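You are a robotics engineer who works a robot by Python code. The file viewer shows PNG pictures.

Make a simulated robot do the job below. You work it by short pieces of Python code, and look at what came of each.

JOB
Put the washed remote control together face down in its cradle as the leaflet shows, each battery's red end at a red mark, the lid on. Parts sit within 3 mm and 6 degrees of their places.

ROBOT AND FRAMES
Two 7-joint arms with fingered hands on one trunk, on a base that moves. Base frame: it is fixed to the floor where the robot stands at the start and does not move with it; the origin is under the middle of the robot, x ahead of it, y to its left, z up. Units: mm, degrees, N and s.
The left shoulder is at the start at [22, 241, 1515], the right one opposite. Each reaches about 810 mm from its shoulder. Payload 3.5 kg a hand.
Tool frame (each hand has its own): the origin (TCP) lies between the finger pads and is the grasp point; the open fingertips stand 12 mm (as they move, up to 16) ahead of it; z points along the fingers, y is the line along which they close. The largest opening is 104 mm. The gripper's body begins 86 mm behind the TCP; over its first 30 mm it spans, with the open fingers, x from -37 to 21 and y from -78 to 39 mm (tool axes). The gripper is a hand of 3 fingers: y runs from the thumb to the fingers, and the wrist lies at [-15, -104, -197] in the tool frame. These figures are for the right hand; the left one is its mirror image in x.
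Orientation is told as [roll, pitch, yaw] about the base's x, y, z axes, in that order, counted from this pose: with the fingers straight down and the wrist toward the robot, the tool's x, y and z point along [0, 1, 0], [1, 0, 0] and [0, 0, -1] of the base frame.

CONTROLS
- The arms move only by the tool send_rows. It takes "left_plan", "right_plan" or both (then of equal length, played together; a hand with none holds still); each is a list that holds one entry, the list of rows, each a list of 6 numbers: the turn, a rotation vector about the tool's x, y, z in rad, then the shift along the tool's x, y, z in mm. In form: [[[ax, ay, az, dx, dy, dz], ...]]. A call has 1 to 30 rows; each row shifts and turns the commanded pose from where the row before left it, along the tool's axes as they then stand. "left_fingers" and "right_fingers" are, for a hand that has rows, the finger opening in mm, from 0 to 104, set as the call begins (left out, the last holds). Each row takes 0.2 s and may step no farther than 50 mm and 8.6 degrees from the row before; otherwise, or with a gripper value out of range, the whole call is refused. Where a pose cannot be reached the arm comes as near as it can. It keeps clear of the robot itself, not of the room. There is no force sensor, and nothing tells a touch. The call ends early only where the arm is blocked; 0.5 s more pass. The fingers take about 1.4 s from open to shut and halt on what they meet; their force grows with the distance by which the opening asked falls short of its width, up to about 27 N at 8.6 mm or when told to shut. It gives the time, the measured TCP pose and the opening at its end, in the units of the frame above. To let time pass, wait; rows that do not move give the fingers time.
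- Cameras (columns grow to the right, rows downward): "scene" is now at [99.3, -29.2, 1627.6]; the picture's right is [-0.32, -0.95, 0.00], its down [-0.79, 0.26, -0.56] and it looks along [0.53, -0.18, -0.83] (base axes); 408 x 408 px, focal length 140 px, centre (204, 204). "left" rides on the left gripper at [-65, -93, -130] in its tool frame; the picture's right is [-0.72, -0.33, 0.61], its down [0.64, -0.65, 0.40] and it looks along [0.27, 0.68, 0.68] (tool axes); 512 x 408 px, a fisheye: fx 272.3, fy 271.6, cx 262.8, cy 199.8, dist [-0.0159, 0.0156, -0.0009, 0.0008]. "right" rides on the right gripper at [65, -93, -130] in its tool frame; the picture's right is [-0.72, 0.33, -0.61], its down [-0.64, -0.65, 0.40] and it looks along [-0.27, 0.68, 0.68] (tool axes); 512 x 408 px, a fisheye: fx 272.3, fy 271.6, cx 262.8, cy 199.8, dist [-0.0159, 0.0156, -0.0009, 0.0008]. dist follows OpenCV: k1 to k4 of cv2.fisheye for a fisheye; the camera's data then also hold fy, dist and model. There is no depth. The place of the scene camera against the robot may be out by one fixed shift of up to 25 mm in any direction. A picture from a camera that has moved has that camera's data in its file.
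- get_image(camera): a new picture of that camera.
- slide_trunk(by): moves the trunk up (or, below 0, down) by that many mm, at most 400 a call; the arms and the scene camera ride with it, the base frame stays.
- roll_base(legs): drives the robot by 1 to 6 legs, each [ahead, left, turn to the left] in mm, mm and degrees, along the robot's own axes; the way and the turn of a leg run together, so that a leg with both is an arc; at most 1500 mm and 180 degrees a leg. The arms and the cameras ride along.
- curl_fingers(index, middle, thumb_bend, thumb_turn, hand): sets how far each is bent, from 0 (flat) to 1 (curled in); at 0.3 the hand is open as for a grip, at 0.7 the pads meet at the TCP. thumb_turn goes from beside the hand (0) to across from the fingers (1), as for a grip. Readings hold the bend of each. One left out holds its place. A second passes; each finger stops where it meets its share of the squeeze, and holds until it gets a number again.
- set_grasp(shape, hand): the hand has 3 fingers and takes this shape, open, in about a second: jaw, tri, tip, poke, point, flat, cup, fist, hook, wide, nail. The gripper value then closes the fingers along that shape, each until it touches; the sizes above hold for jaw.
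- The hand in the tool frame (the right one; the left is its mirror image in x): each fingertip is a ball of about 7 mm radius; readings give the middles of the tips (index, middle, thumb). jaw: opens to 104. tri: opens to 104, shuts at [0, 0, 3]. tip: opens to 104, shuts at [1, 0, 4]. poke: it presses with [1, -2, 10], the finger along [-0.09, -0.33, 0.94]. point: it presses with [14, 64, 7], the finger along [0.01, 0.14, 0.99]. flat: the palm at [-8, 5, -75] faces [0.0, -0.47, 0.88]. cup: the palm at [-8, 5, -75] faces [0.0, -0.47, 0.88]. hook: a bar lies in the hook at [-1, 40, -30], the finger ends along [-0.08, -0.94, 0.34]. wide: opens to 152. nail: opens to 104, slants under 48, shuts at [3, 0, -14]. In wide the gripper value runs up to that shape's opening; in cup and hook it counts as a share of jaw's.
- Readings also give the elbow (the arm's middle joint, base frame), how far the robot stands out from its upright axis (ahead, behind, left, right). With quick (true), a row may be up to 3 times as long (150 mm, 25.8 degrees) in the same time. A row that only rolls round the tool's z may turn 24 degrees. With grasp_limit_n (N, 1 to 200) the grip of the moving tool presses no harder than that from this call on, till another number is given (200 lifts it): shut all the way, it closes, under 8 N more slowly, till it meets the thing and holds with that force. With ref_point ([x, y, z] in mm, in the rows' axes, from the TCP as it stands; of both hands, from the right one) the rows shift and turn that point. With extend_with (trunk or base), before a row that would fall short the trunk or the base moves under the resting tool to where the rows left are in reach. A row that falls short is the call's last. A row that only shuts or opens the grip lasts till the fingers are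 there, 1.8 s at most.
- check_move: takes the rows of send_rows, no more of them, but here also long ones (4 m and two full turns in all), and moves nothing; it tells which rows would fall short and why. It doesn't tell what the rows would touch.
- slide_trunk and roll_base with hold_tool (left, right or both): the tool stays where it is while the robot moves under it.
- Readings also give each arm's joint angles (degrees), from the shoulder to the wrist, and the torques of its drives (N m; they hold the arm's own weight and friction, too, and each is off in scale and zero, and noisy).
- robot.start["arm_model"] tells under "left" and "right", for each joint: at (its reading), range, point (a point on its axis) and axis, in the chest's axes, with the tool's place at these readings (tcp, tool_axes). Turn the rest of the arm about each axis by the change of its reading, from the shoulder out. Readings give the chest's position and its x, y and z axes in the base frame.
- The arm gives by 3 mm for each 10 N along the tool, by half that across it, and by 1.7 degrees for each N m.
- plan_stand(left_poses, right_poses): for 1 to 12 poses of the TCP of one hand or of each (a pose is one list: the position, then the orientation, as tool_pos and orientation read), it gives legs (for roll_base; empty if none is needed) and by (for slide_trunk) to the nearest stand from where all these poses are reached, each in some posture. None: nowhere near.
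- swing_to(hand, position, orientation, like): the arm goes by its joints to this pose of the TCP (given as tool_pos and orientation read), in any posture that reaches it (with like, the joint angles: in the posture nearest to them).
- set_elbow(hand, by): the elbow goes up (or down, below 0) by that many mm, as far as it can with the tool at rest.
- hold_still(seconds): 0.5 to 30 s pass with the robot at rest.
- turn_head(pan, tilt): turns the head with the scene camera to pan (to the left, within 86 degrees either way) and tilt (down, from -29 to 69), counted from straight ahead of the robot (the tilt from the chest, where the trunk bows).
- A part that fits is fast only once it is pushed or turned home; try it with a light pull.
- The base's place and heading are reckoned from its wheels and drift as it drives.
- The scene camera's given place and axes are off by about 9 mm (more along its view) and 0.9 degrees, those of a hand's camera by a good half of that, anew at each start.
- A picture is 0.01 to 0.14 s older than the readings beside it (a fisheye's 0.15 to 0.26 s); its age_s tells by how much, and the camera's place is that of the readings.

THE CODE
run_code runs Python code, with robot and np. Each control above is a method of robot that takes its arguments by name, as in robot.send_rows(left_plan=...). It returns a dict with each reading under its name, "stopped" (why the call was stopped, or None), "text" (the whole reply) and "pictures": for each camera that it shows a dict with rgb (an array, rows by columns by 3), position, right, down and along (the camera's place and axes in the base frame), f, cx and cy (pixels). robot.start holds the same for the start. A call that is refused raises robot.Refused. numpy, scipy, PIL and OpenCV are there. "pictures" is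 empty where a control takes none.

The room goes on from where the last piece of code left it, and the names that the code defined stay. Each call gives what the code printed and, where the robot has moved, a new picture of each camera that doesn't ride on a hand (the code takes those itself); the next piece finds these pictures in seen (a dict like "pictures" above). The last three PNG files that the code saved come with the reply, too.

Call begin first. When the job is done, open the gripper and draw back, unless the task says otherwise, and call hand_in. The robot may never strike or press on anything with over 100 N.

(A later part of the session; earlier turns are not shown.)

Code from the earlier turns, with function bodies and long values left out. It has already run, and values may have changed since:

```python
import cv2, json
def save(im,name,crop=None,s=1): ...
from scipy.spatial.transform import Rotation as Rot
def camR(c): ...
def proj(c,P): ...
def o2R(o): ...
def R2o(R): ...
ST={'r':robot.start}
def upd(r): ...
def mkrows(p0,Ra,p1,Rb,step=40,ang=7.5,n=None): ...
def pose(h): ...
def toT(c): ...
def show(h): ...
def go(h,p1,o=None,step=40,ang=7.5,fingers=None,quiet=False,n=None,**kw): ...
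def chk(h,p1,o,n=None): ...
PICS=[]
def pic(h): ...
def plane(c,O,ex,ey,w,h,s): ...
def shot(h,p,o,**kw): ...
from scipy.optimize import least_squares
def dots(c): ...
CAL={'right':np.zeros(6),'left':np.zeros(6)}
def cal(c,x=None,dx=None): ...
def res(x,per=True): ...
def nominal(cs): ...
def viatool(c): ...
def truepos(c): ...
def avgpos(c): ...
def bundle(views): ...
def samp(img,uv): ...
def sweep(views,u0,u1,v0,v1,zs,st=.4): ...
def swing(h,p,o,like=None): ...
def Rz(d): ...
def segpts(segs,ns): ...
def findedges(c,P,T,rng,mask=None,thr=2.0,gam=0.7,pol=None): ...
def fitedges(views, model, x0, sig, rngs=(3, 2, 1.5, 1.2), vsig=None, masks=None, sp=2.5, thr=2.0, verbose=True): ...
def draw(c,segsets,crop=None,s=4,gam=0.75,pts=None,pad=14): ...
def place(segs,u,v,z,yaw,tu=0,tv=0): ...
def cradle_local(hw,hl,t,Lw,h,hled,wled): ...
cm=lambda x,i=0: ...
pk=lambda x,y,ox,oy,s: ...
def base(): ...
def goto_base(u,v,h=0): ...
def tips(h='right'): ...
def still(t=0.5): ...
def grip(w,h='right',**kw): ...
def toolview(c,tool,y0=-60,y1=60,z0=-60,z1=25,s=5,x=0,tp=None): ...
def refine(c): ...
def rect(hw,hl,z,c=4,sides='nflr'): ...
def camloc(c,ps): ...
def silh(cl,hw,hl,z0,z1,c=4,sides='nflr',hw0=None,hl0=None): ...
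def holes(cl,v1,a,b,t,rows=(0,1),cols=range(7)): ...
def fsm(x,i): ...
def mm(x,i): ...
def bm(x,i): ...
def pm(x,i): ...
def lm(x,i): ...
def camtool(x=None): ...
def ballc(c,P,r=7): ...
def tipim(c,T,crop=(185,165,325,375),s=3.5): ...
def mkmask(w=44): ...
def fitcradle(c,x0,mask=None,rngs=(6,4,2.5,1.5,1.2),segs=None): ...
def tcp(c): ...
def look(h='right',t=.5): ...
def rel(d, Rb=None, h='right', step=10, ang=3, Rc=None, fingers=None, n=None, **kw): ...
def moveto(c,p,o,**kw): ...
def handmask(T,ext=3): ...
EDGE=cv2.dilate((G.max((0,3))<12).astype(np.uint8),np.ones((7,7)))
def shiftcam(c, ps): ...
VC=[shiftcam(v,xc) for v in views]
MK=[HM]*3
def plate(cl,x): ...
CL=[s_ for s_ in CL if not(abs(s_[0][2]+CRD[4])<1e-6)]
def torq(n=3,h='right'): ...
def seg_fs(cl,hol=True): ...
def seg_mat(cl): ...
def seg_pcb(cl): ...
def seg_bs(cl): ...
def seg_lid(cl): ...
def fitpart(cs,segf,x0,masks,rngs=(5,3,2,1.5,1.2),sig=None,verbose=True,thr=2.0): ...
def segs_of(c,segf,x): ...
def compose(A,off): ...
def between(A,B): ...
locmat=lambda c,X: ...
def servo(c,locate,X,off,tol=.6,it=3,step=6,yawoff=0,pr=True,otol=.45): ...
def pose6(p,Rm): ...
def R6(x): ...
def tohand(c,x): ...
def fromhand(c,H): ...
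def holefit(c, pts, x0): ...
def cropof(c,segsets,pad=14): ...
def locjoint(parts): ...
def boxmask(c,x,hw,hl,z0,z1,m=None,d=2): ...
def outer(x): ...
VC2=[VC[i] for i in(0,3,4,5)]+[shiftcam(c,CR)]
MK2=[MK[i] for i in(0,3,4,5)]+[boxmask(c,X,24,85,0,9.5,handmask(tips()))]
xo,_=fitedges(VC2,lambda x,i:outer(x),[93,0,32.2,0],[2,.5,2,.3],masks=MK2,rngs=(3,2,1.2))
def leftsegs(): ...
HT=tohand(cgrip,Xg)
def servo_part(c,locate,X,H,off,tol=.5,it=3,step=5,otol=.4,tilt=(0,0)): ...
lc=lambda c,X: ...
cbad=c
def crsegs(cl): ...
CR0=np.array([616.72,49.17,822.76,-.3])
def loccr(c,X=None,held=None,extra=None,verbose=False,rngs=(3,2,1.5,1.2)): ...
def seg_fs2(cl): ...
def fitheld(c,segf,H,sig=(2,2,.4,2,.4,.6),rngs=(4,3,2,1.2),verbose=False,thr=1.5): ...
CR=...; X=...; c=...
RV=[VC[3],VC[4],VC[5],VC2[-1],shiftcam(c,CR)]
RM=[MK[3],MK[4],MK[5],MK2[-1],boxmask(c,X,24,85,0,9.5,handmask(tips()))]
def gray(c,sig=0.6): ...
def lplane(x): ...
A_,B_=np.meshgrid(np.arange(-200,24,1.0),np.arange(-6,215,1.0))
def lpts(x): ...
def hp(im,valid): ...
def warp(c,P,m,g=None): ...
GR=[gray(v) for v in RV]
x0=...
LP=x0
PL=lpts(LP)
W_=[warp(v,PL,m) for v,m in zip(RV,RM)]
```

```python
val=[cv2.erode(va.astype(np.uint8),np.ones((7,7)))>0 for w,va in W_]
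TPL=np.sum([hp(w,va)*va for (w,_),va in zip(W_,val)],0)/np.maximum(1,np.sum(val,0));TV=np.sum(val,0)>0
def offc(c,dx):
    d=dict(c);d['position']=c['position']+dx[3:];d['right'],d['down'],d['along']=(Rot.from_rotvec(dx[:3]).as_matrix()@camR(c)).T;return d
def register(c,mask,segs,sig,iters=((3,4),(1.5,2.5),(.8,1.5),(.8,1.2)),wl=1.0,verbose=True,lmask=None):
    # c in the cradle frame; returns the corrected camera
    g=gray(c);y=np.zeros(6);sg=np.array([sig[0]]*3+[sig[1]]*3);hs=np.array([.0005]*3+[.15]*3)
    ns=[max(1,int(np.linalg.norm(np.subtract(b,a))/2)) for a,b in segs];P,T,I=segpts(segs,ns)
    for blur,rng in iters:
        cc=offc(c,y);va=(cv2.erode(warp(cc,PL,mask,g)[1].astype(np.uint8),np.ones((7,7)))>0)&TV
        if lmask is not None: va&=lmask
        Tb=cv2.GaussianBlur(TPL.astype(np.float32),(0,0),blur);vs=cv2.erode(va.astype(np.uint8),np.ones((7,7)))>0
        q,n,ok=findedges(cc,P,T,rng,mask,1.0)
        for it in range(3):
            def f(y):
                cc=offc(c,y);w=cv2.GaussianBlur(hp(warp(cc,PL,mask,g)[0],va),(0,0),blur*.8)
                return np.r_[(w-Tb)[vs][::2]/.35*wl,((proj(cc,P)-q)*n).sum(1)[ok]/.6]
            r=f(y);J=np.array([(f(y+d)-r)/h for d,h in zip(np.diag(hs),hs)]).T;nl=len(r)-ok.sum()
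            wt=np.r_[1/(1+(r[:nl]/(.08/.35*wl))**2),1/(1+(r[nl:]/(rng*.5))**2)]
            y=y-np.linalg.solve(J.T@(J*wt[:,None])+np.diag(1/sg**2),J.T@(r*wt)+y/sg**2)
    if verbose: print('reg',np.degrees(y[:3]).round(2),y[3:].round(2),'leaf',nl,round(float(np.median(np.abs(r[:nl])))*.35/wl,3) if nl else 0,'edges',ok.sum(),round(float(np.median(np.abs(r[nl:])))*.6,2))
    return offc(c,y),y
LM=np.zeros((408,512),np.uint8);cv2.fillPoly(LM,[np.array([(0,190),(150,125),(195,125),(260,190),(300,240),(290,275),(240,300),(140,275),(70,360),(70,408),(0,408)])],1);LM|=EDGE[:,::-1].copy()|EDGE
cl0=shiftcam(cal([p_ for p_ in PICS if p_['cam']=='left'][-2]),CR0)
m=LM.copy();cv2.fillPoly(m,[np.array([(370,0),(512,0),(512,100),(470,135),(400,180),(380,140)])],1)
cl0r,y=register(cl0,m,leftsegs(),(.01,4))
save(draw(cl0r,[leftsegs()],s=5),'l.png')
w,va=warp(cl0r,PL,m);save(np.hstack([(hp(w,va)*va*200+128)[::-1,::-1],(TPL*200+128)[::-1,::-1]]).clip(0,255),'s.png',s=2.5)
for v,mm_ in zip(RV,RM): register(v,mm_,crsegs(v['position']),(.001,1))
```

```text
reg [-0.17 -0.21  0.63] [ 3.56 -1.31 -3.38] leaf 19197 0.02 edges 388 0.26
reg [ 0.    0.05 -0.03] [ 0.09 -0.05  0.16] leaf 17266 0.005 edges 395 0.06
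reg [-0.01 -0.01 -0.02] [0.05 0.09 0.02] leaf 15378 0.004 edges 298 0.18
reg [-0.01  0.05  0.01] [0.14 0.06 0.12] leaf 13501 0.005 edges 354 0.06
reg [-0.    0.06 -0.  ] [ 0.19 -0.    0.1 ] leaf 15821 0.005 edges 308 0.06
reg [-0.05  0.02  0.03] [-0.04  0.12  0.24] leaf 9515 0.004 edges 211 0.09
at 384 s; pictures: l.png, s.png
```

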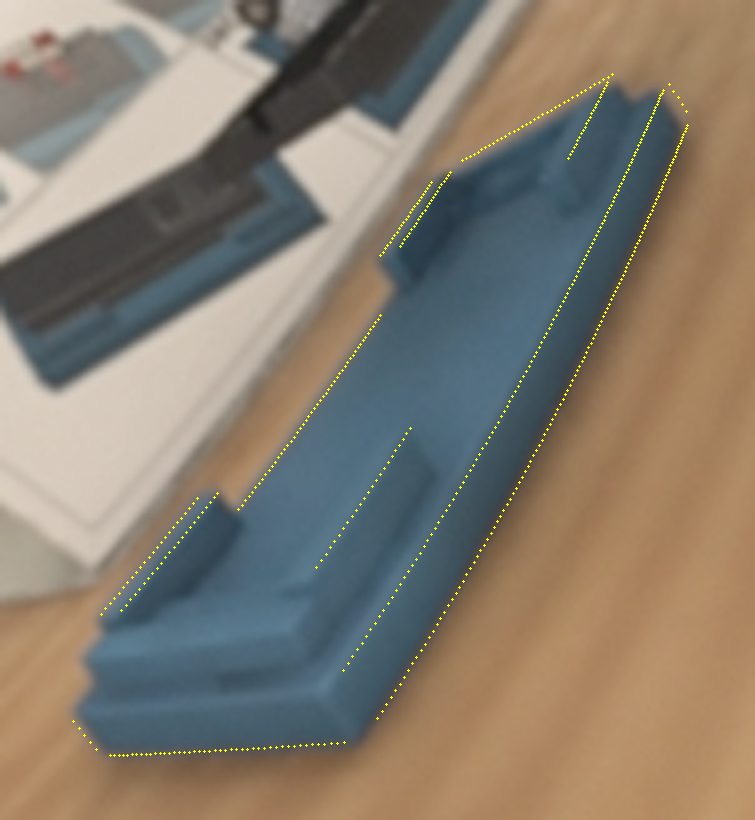

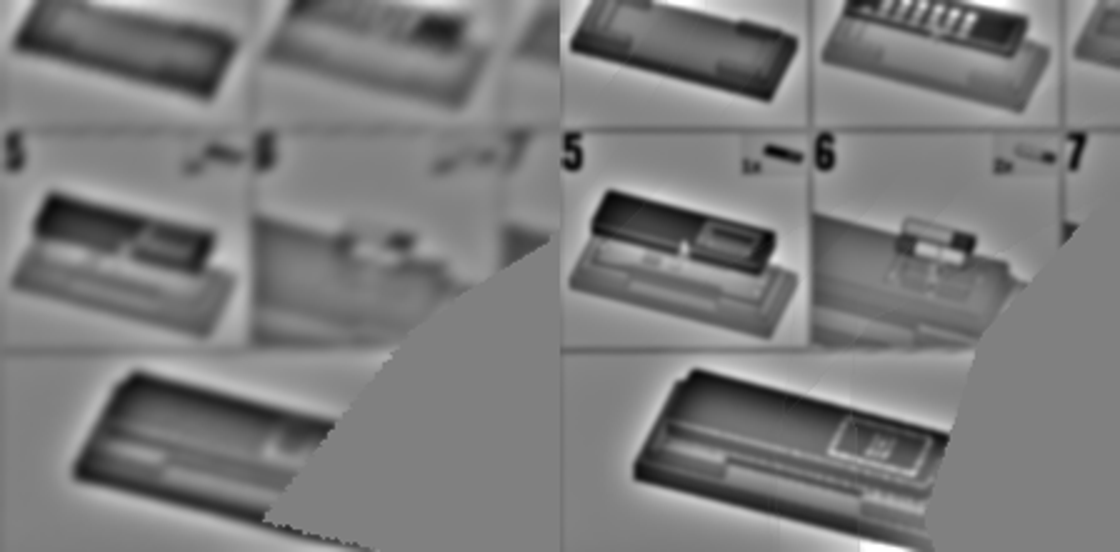

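```python
Rc_=camR(cl0);CAL['left']=np.r_[Rot.from_matrix(Rc_.T@camR(cl0r)).as_rotvec(),Rc_.T@(cl0r['position']-cl0['position'])];print(CAL['left'])
LC=cl0r
def leftpic():
    d=dict(LC);d['rgb']=pic('left')['rgb'];return d
def rightreg(held=None,extra=None,verbose=False,c=None):
    if c is None: c=shiftcam(look(),CR0)
    m=handmask(tips())
    if held is not None: m=boxmask(c,fromhand(c,held[0]),*held[1:],m=m,d=2)
    if extra is not None: m=m|extra(c)
    return register(c,m,crsegs(c['position']),(.0008,1),iters=((2,3),(.8,1.5),(.8,1.2)),verbose=verbose)[0]
def handmask_in(cl,cr,T,d=2):
    # the right hand as seen from the left camera
    p,Rr=tcp(cr);m=np.zeros((408,512),np.uint8)
    for P,r in zip(T,(7,7,8.5)):
        sg=np.sign(P[1]);ch=[(P,r),(P+[0,sg*9,-19],r+2),(P+[0,sg*12,-45],r+4),(np.array([0,sg*30,-90]),30)]
        for (a,ra),(b,rb) in zip(ch[:-1],ch[1:]):
            pts=np.vstack([proj(cl,ballc(cl,p+Rr@a,ra)),proj(cl,ballc(cl,p+Rr@b,rb))]);cv2.fillConvexPoly(m,cv2.convexHull(pts.astype(np.int32)),1)
    return cv2.dilate(m,np.ones((2*d+1,2*d+1)))|LM
def both(segr,segl,H,box,sig=(2,2,1.5,2,1.5,1.5),rngs=(3,2,1.5,1.2),extra=None,thr=1.2):
    cr=rightreg((H,*box),extra);cl=leftpic();x0=fromhand(cr,H)
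    locs=[segr(camloc(cr,x0)),segl(camloc(cl,x0))]
    x,_=fitedges([cr,cl],lambda x,i:place(locs[i],*x),x0,sig,rngs=rngs,masks=[handmask(tips()),handmask_in(cl,cr,tips())],thr=thr)
    return cr,cl,x,[place(l,*x) for l in locs]
def seg_fsL(cl): return silh(cl,23.9,84.8,0,9.3,c=5,hw0=24,hl0=85)
cr,cl,X,sg=both(seg_fs2,seg_fsL,HT,(24,85,0,9.5))
save(draw(cr,[sg[0],crsegs(cr['position'])],s=4,gam=.55),'r.png');save(draw(cl,[sg[1]],s=6,gam=.55),'l.png');print(tohand(cr,X)[0])
```

```text
[-0.00375125 -0.01131617 -0.00075508  2.43491855  2.76224367  3.50379142]
fit [ 1.46  4.12  8.2  -0.06  2.72  0.22] sd [0.05 0.05 0.05 0.05 0.06 0.1 ] n/med [(90, 0.27), (106, 0.2)]
[ 0.14629034 -0.04655084 13.21676893]
at 384 s; pictures: scene, r.png, l.png
```

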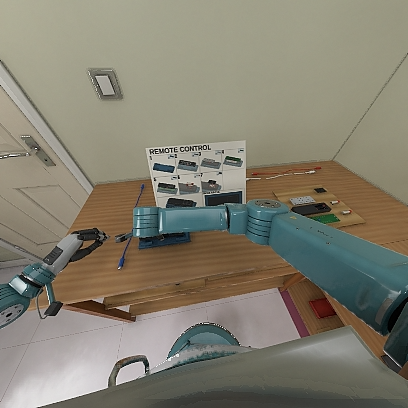

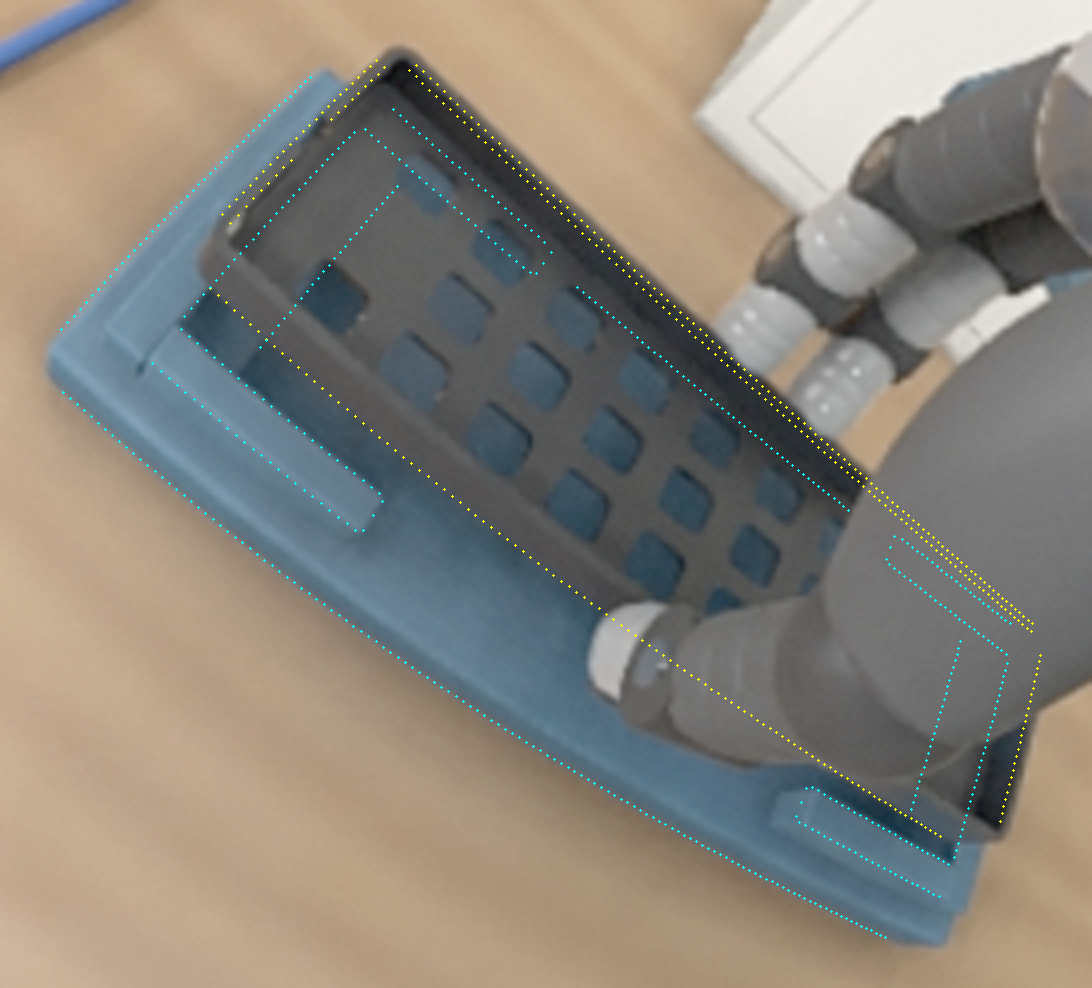

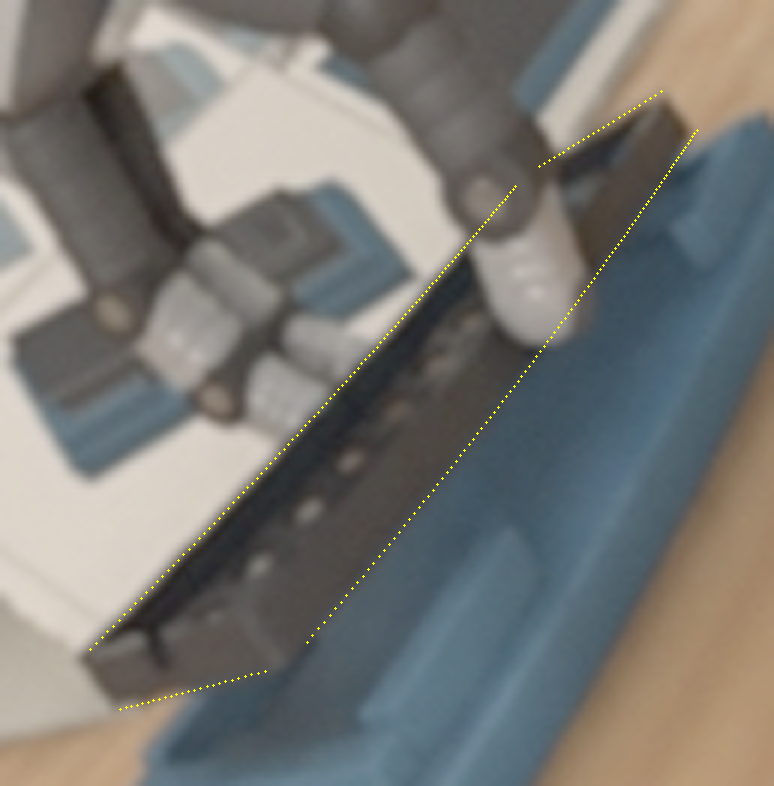

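```python
locs=[seg_fs2(camloc(cr,X)),seg_fsL(camloc(cl,X))];mks=[handmask(tips()),handmask_in(cl,cr,tips())]
sc3=lambda S,k:[(np.array(a)*k,np.array(b)*k) for a,b in S]
for x0 in (np.r_[X,1],np.r_[X+[0,-.7,.7,0,-.5,0],1.008]):
    x,_=fitedges([cr,cl],lambda x,i:place(sc3(locs[i],x[6]),*x[:6]),x0,[2,2,2,2,2,2,.01],rngs=(3,2.5,2,1.5,1.2),masks=mks,thr=1.2,sp=1.5);print(x[6])
save(draw(cr,[place(sc3(locs[0],x[6]),*x[:6])],s=4.5,gam=.55),'r.png');save(draw(cl,[place(sc3(locs[1],x[6]),*x[:6])],s=6,gam=.55),'l.png')
```

```text
fit [ 1.2   5.4   8.45 -0.17  2.7  -0.46  0.98] sd [0.05 0.12 0.05 0.04 0.04 0.1  0.  ] n/med [(156, 0.16), (181, 0.13)]
0.9848237511430337
fit [ 2.37  1.72  7.67 -0.01  2.92  0.48  1.03] sd [0.04 0.12 0.05 0.04 0.05 0.11 0.  ] n/med [(185, 0.16), (180, 0.21)]
1.0287556030450484
at 384 s; pictures: r.png, l.png
```

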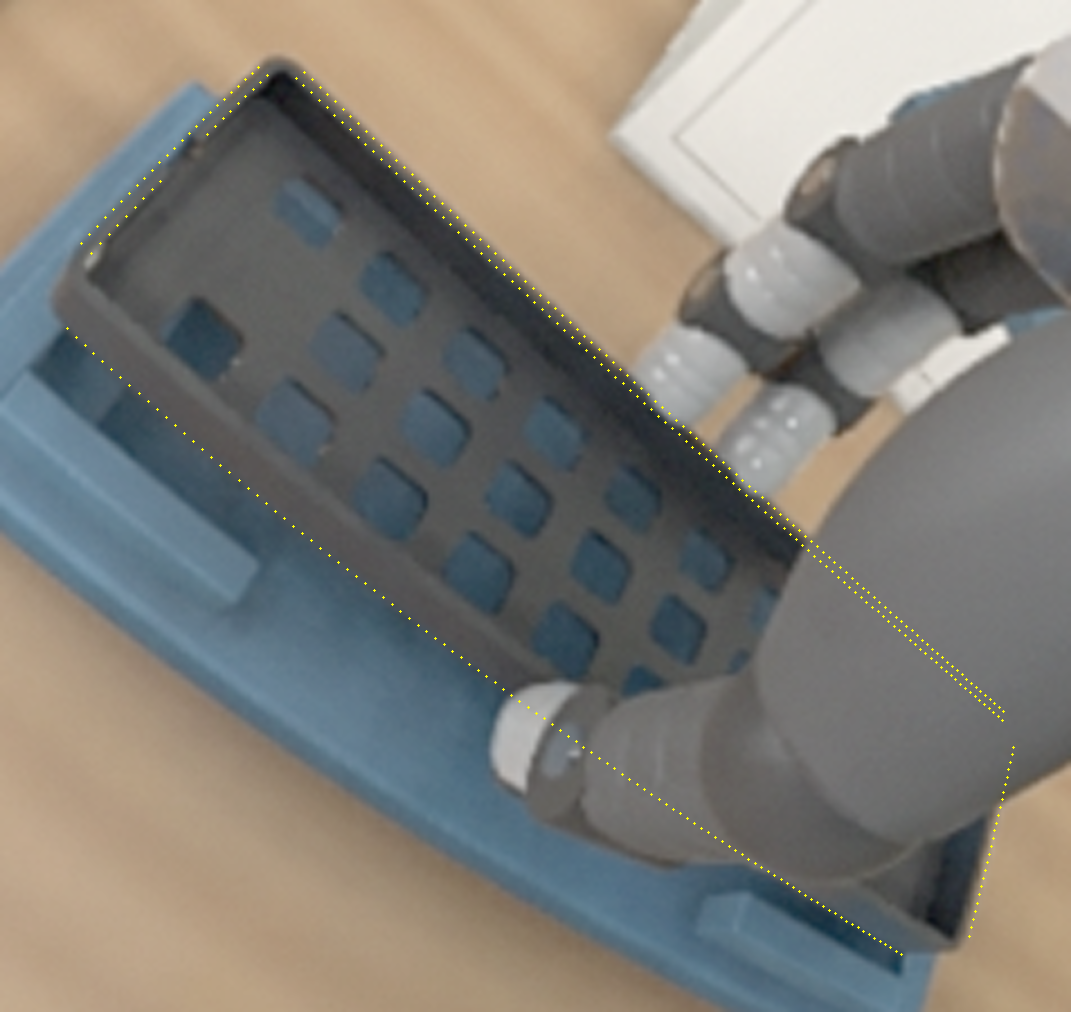

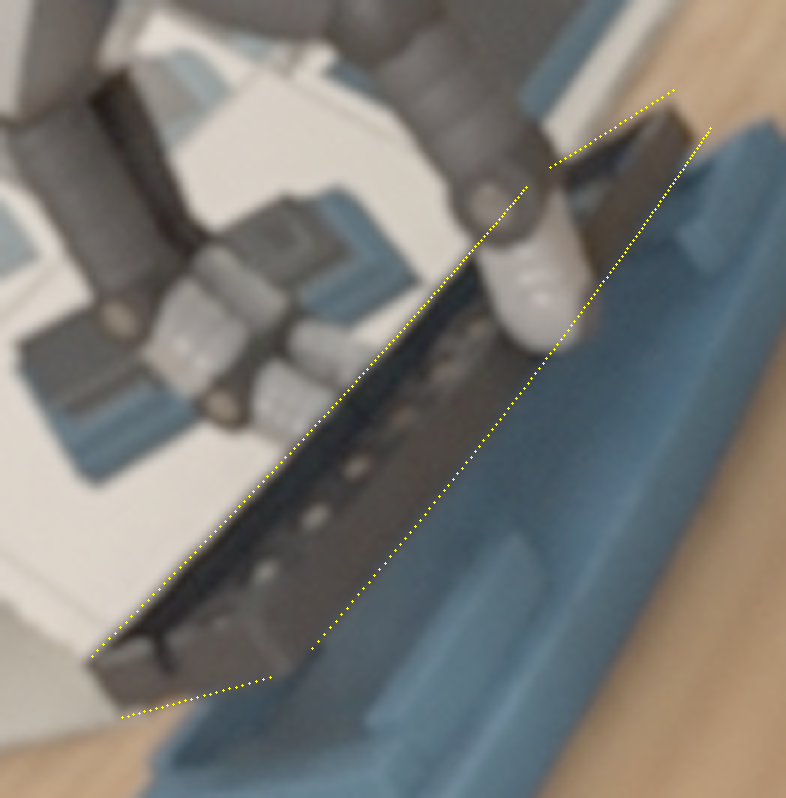

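```python
def leftreg(cr,held=None,verbose=False,segs=None,sig=(.002,1.5)):
    cl=shiftcam(cal(avgpos(pic('left'))),CR0);m=handmask_in(cl,cr,tips(),d=5)
    if held is not None: m=boxmask(cl,fromhand(cr,held[0]),*held[1:],m=m,d=4)
    return register(cl,m,leftsegs() if segs is None else segs,sig,iters=((2,3),(1.2,2),(1,1.5)),verbose=verbose)[0]
def both(segr,segl,H,box,sig=(2,2,1.5,2,1.5,1.5),rngs=(3,2,1.5,1.2),extra=None,thr=1.2,verbose=False):
    cr=rightreg((H,*box),extra,verbose);cl=leftreg(cr,(H,*box),verbose);x0=fromhand(cr,H)
    locs=[segr(camloc(cr,x0)),segl(camloc(cl,x0))]
    x,_=fitedges([cr,cl],lambda x,i:place(locs[i],*x),x0,sig,rngs=rngs,masks=[handmask(tips()),handmask_in(cl,cr,tips())],thr=thr,sp=2)
    return cr,cl,x,[place(l,*x) for l in locs]
def movepart(cr,X,tg,step=4,gain=1.0):
    # cr, X, tg in the cradle frame
    H=tohand(cr,X);p,Rr=tcp(cr);eo=np.array([X[4]-tg[4],X[5]-tg[5],(X[3]-tg[3]+180)%360-180]);eo=np.where(np.abs(eo)>[.3,.5,.12],eo*gain,0)
    Rb=Rot.from_euler('xyz',-eo,degrees=True).as_matrix()@Rr
    rel(np.array(tg[:3])-Rb@H[0]-p,Rb,Rc=Rr,step=step,ang=1.5);return H
H=movepart(cr,np.array([1.5,4.1,8.2,-.1,2.7,0]),[0,-.2,3.5,0,0,0])
cr,cl,X,sg=both(seg_fs2,seg_fsL,H,(24,85,0,9.5),verbose=True)
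save(draw(cr,[sg[0],crsegs(cr['position'])],s=4.5,gam=.55),'r.png');save(draw(cl,[sg[1],leftsegs()],s=5,gam=.55),'l.png');print(tohand(cr,X)[0])
```

```text
reg [-0.04 -0.    0.  ] [-1.61 -0.63  0.24] leaf 9721 0.005 edges 207 0.09
reg [ 0.01 -0.09  0.12] [ 0.1  -0.72 -0.54] leaf 8194 0.016 edges 259 0.2
fit [ 0.29 -0.37  3.91 -0.25 -0.08  1.15] sd [0.05 0.04 0.06 0.05 0.06 0.09] n/med [(111, 0.18), (123, 0.2)]
[ 0.24175249 -0.28113513 12.9994074 ]
at 386 s; pictures: scene, r.png, l.png
```

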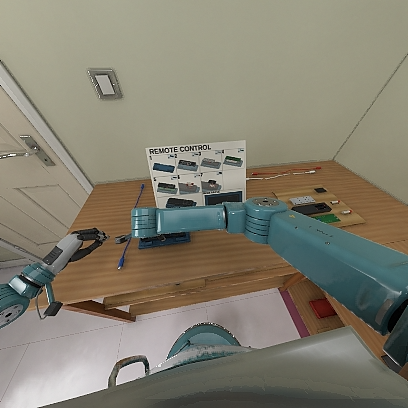

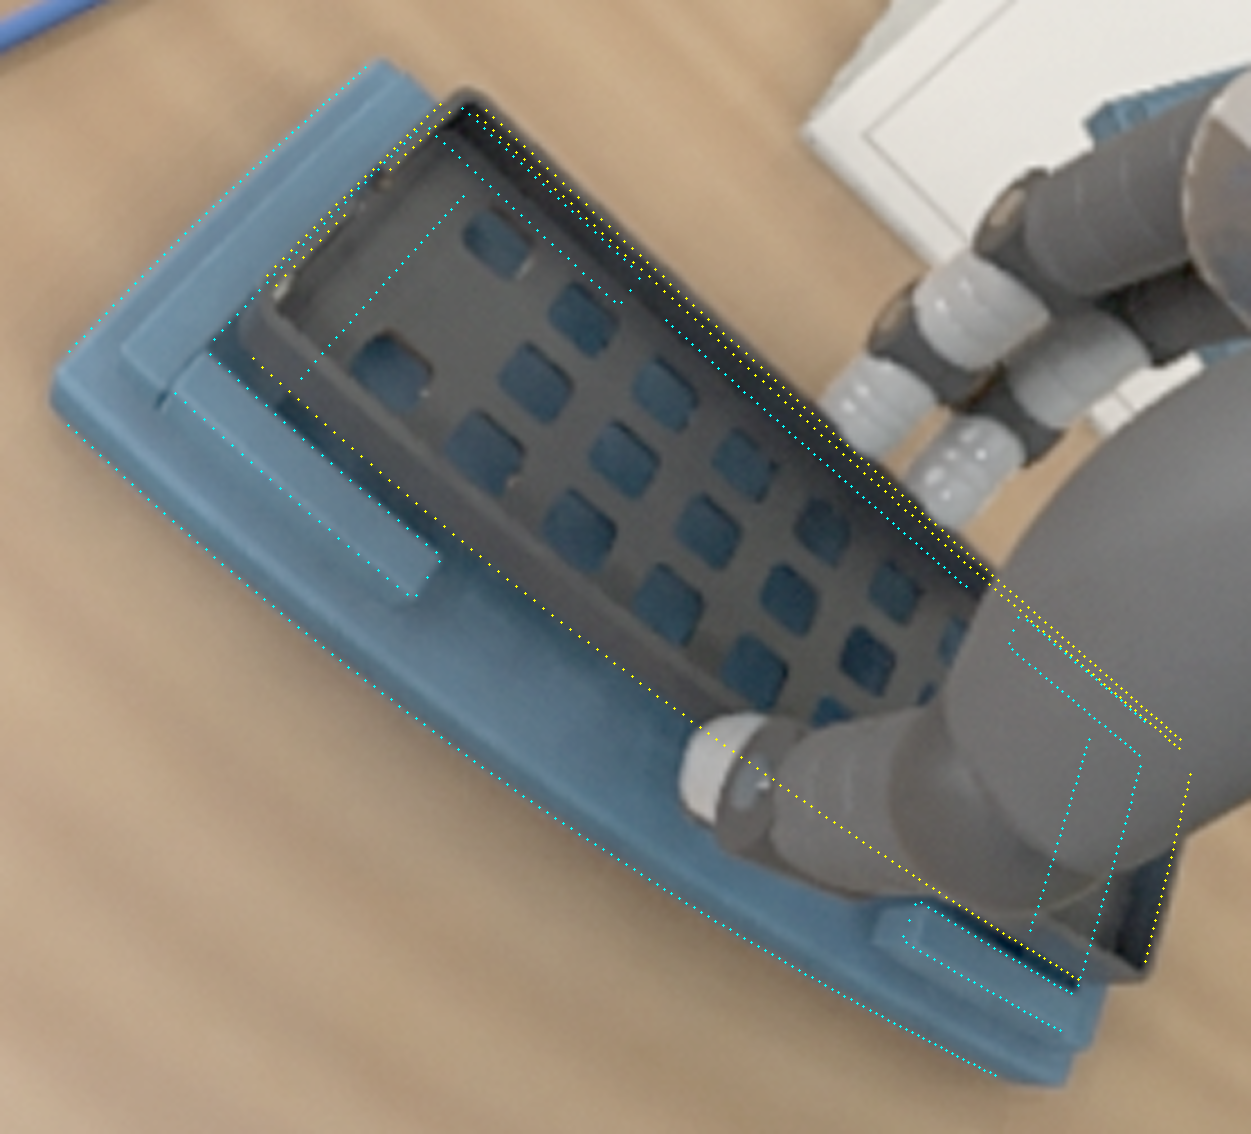

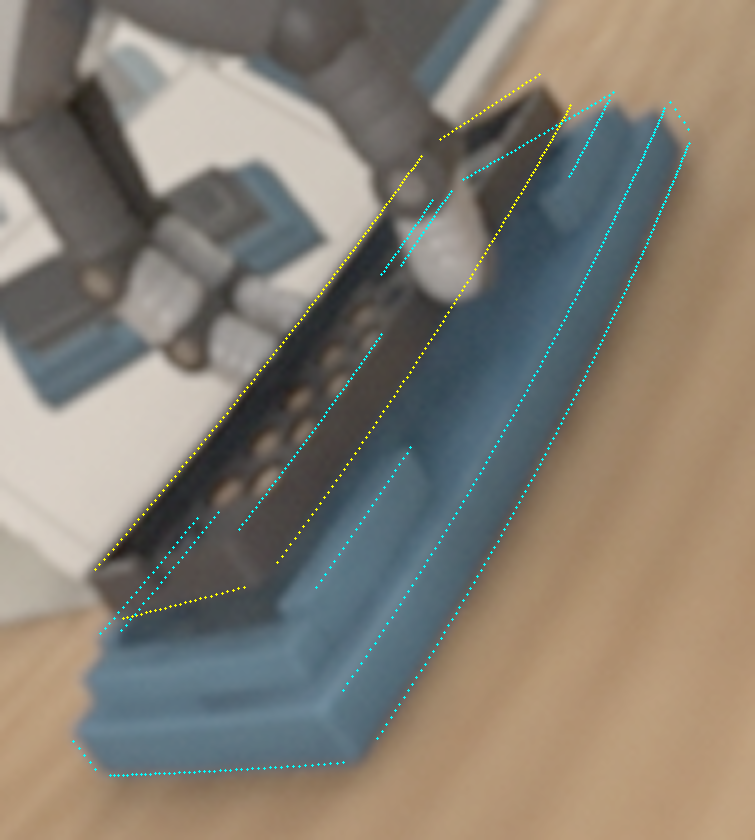

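```python
H=movepart(cr,X,[0,-.1,.5,0,0,X[5]],step=1.5)
cr,cl,X,sg=both(seg_fs2,seg_fsL,H,(24,85,0,9.5));print(ST['r']['right_joint torques'])
a=draw(cr,[[]],crop=(90,120,350,390),s=3,gam=.55)
if np.abs(X[:2]).max()<.9:
    H=movepart(cr,X,[0,0,-3.5,0,X[4],X[5]],step=1)
    cr,cl,X,sg=both(seg_fs2,seg_fsL,H,(24,85,0,9.5));print(ST['r']['right_joint torques'])
b=draw(cr,[sg[0]],crop=(90,120,350,390),s=3,gam=.55)
save(np.hstack([a,b]),'r.png');save(draw(cl,[sg[1]],crop=(365,100,512,285),s=5,gam=.55),'l.png');print(tohand(cr,X)[0])
```

```text
fit [-1.05  0.43 -0.29 -0.79 -1.55  0.38] sd [0.06 0.05 0.06 0.05 0.06 0.12] n/med [(125, 0.48), (108, 0.16)]
[11.59, -2.64, 4.73, 1.72, -0.62, -0.04, 0.22]
[ 0.95284912 -0.55354203 12.18379267]
at 387 s; pictures: scene, r.png, l.png
```

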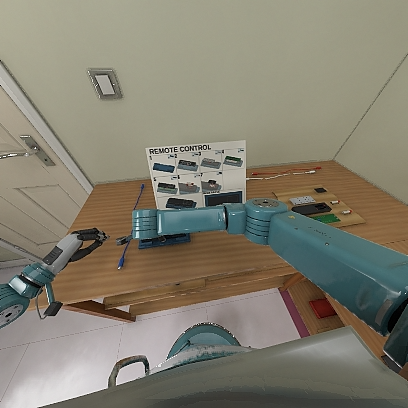

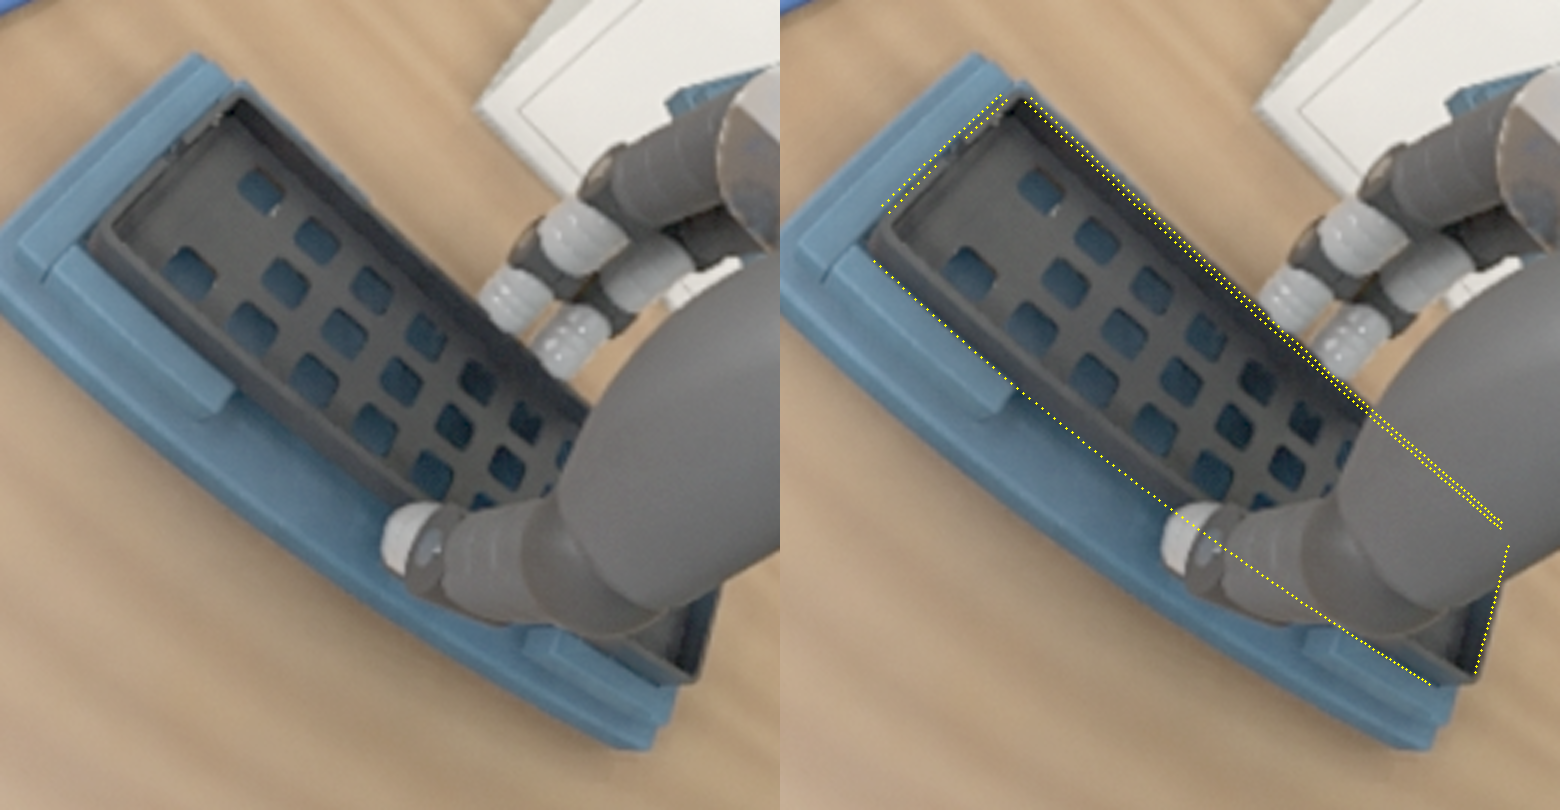

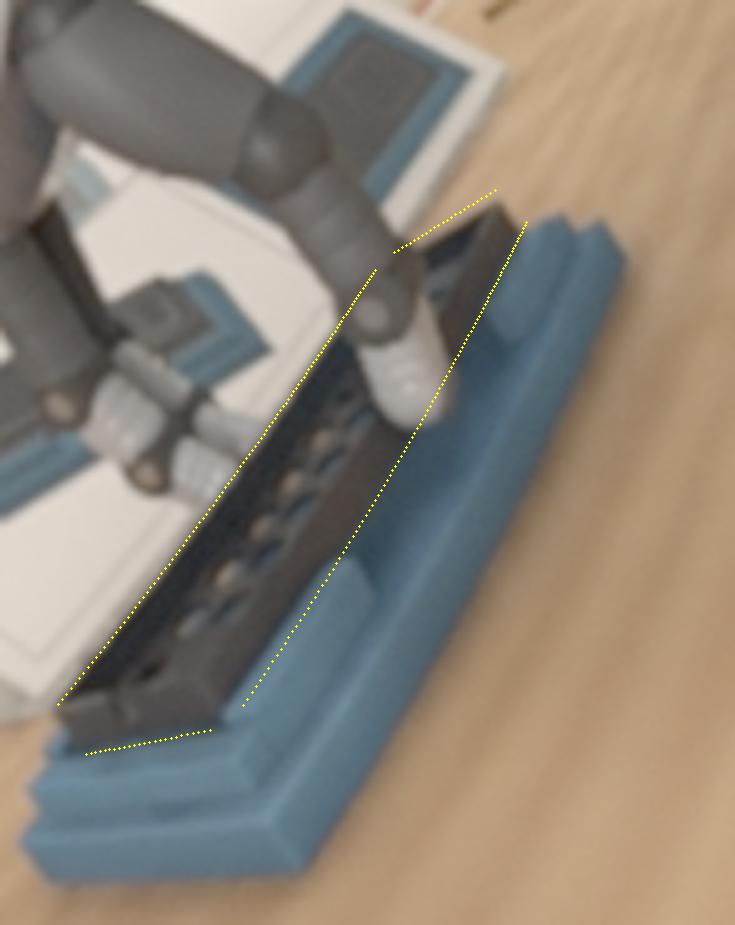

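```python
def holes_top(a=4.9,b=5.4,t=1.76,rows=(0,1)):
    S=[]
    for r_ in rows:
        for k in range(7):
            if r_==0 and k==0: continue
            cu,cv=13*r_,66.04-16*k
            for sg in(1,-1): S+=[((cu+sg*a,cv-2.5,t),(cu+sg*a,cv+2.5,t)),((cu-2.2,cv+sg*b,t),(cu+2.2,cv+sg*b,t))]
    return S
def rim(H_=9.3,ho=23.9,lo=84.8,wi=22.1,li=83.1):
    return [((ho,-80,H_),(ho,80,H_)),((-19,lo,H_),(19,lo,H_)),((-19,-lo,H_),(19,-lo,H_)),((wi,-80,H_),(wi,80,H_)),((-wi,-80,H_),(-wi,80,H_))]
def rimL(): return [((23.9,-80,9.3),(23.9,80,9.3)),((-19,-84.8,9.3),(19,-84.8,9.3)),((-22.1,-80,9.3),(-22.1,80,9.3))]
mks=[handmask(tips()),handmask_in(cl,cr,tips())]
x,_=fitedges([cr],lambda x,i:place(holes_top(x[6],x[7])+rim(),*x[:6]),np.r_[X,4.9,5.4],[2,2,2,2,2,2,.5,.5],rngs=(3,2,1.5,1.2),masks=mks,thr=1.2,sp=1.5)
x2,_=fitedges([cr,cl],lambda x,i:place([holes_top(x[6],x[7])+rim(),rimL()][i],*x[:6]),x,[2,2,2,2,2,2,.5,.5],rngs=(2,1.5,1.2),masks=mks,thr=1.2,sp=1.5)
save(draw(cr,[place(holes_top(x2[6],x2[7])+rim(),*x2[:6])],s=5,gam=.55),'r.png')
save(draw(cr,[[]],crop=(255,300,335,375),s=10,gam=.5),'s.png')
save(draw(cl,[place(rimL(),*x2[:6])],crop=(365,100,512,285),s=5,gam=.55),'l.png')
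```

```text
fit [-2.29 -0.3   2.77  0.61  0.46  2.24  4.39  4.91] sd [0.09 0.03 0.11 0.1  0.14 0.13 0.04 0.05] n/med [(246, 0.18)]
fit [-2.23 -0.31  2.61  0.74  0.71  2.36  4.4   4.87] sd [0.05 0.03 0.05 0.06 0.06 0.07 0.04 0.05] n/med [(247, 0.2), (119, 0.35)]
at 387 s; pictures: r.png, s.png, l.png
```

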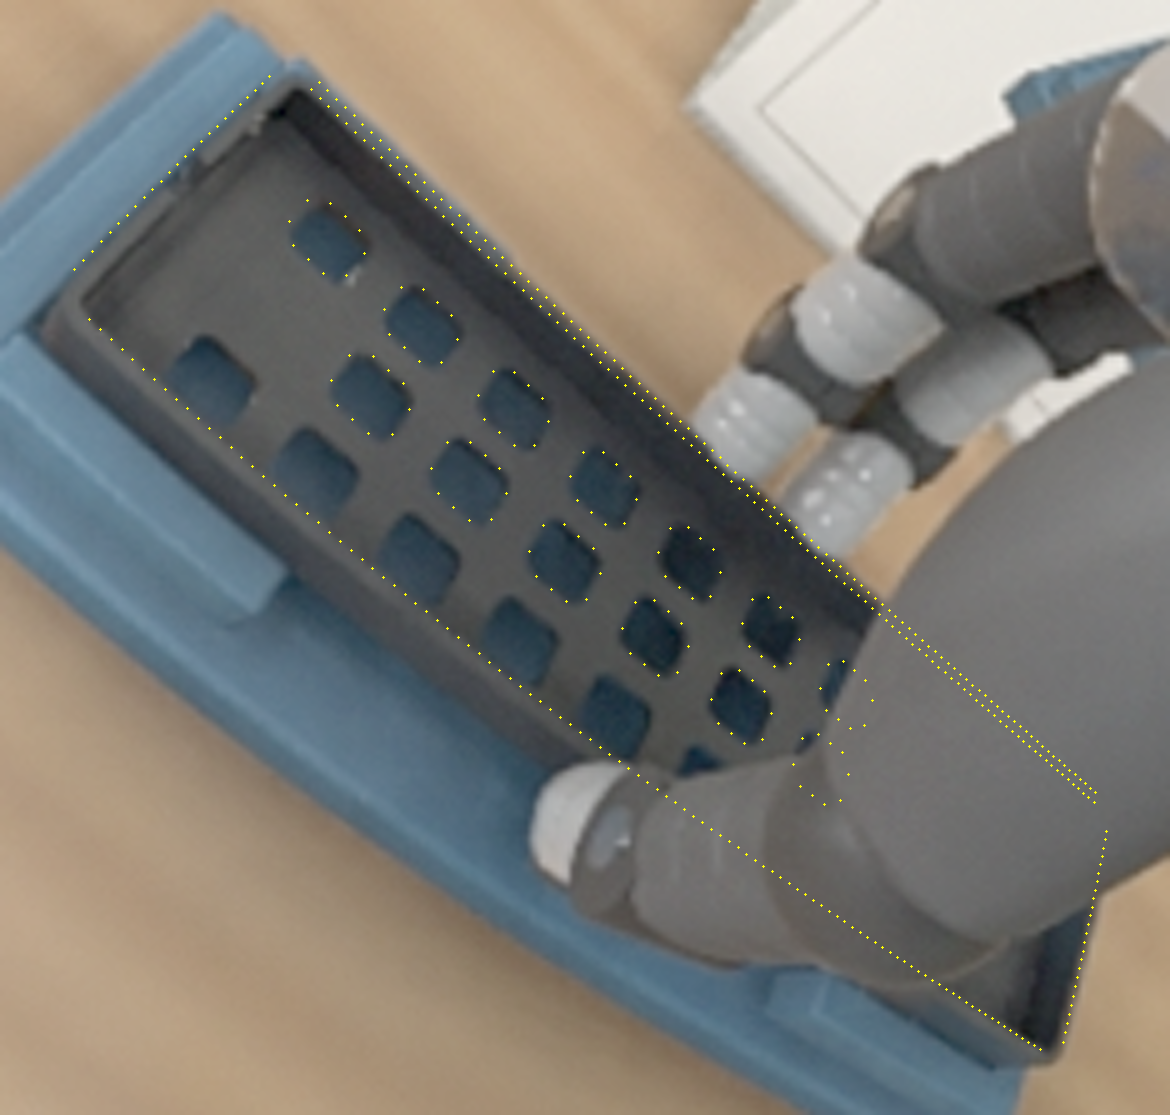

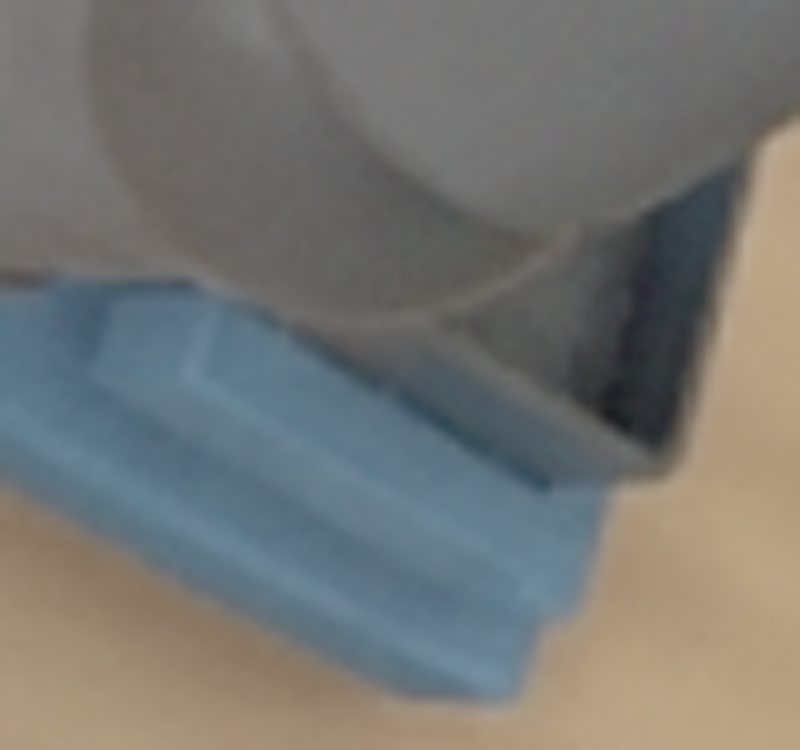

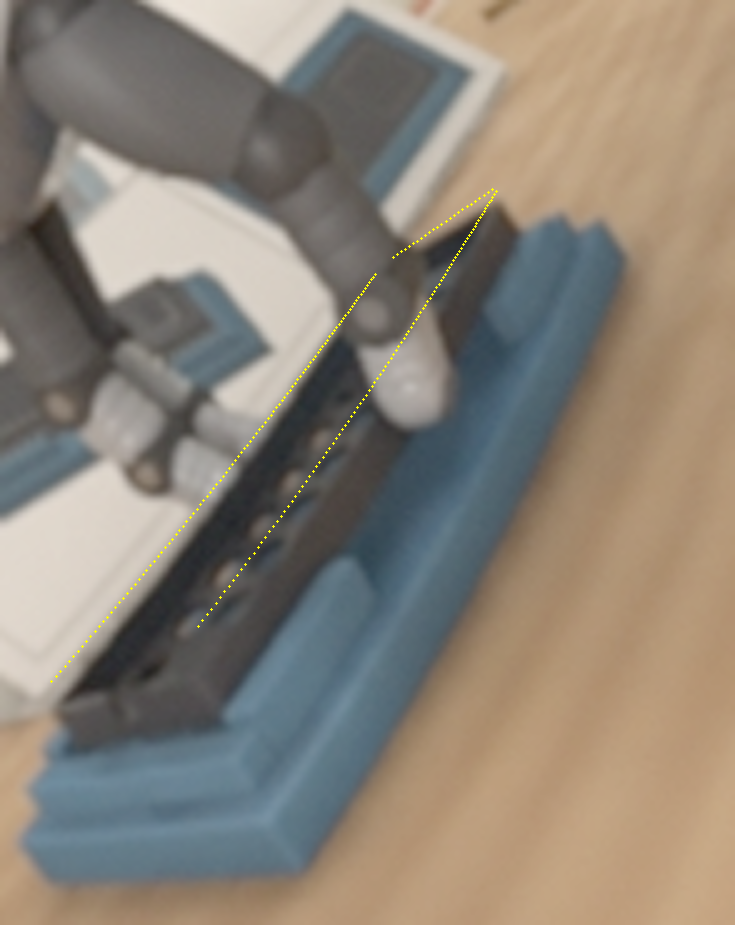

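```python
for k in range(2):
    rel([0.2,0,-1.8],step=.9);cr=rightreg((H,24,85,0,9.5));print(tcp(cr)[0].round(2),torq(2).round(2),ST['r']['right_width'])
cl=leftreg(cr,(H,24,85,0,9.5))
XS=np.array([0,0,-3.7,0,0,0])
save(draw(cr,[place(rim(),*XS)],s=4.5,gam=.55),'r.png')
save(draw(cl,[place(rimL(),*XS)],crop=(365,100,512,285),s=5,gam=.55),'l.png')
```

```text
[-0.4   0.04 11.07] [11.44 -2.73  4.67  1.67 -0.63 -0.04  0.21] 44.1
[-0.09  0.91  9.83] [11.26 -2.9   4.61  1.76 -0.57 -0.02  0.2 ] 43.6
at 392 s; pictures: scene, r.png, l.png
```

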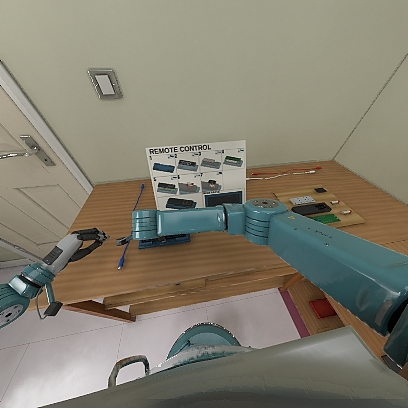

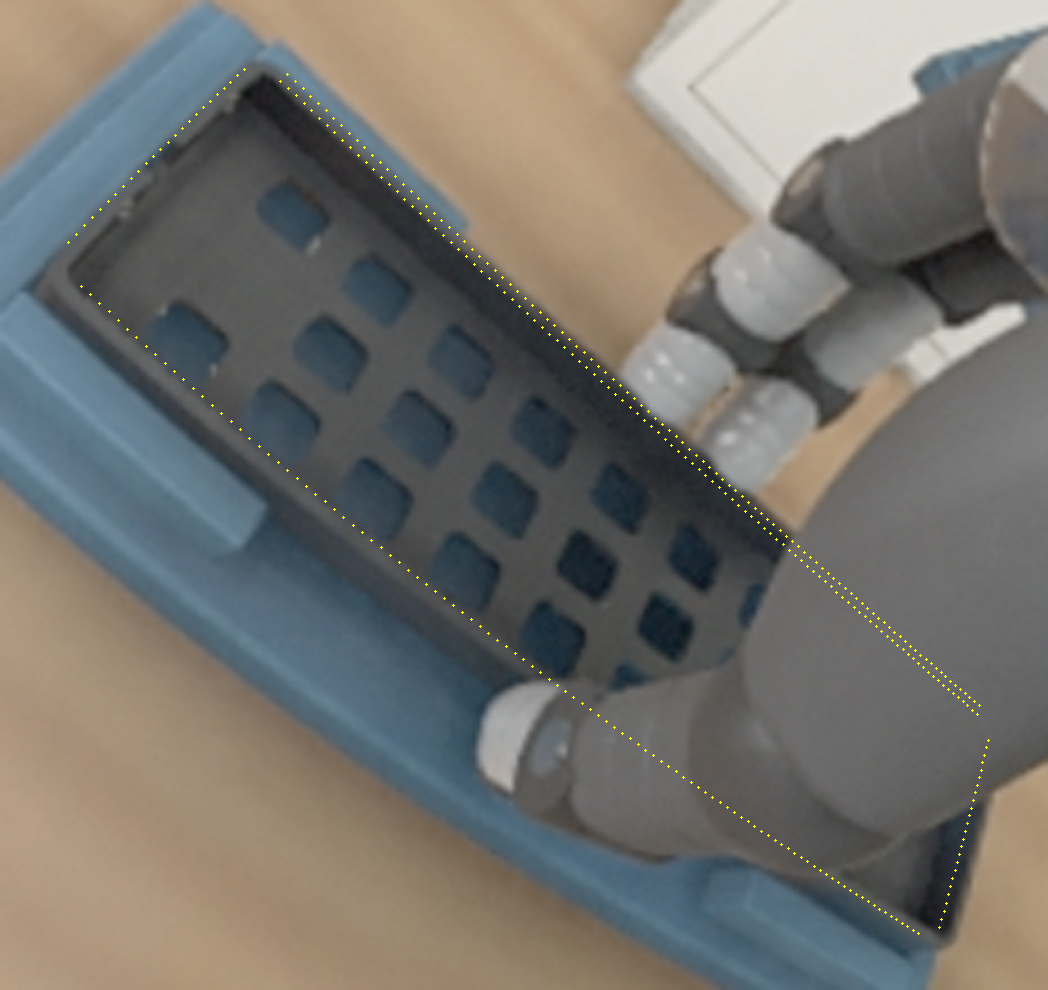

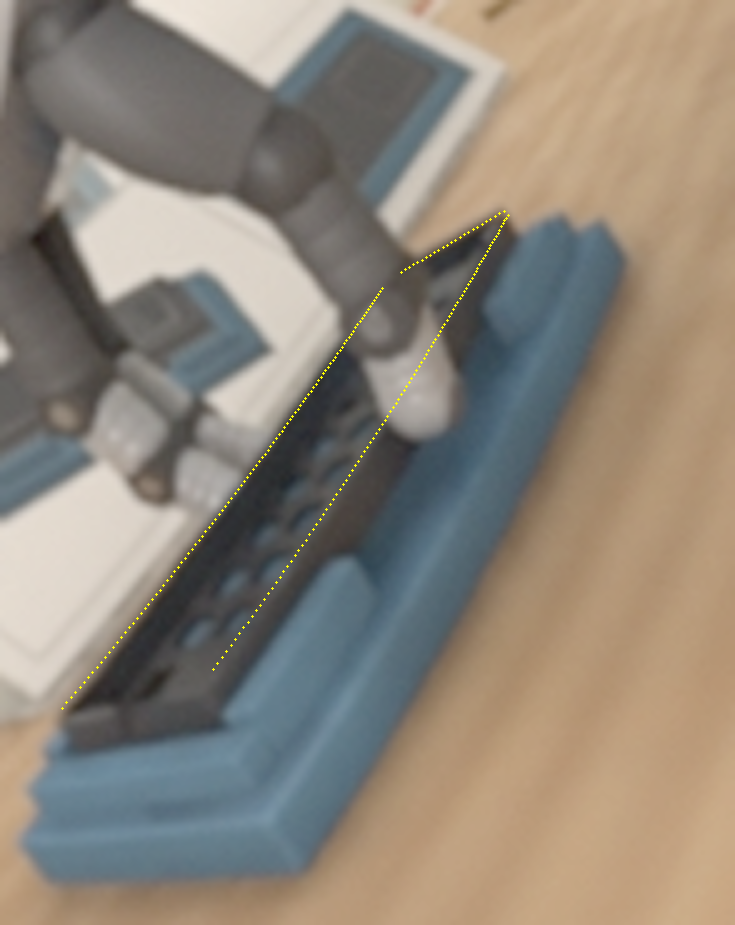

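```python
rel([0,0,-1.5],step=.8);cr=rightreg((H,24,85,0,9.5));print(tcp(cr)[0].round(2),torq(2).round(2),ST['r']['right_width'])
a=draw(cr,[place(rim(),*XS)],crop=(90,130,340,380),s=3,gam=.55)
grip(58);rel([0,0,15],step=4);rel([15,-55,45],step=15)
shellmask=lambda c:boxmask(c,XS,24,85,0,9.5,d=1)
cr=rightreg(None,shellmask,verbose=True);cl=leftreg(cr)
save(a,'s.png')
save(draw(cr,[place(rim(),*XS)],s=5,gam=.55),'r.png')
save(draw(cl,[place(rimL(),*XS)],crop=(365,100,512,285),s=5,gam=.55),'l.png')
```

```text
[-0.39  0.05  8.41] [11.44 -2.76  4.62  1.65 -0.63 -0.06  0.21] 43.9
grip 58 -> 57.0 [[5.8, 36.2, 4.2], [-11.0, 35.6, 4.0], [0.3, -36.2, 2.6]] [0.48, 0.48, 0.48, 1.0]
reg [0.03 0.03 0.01] [-0.77  0.49  0.33] leaf 11099 0.006 edges 244 0.06
at 399 s; pictures: scene, s.png, r.png, l.png
```

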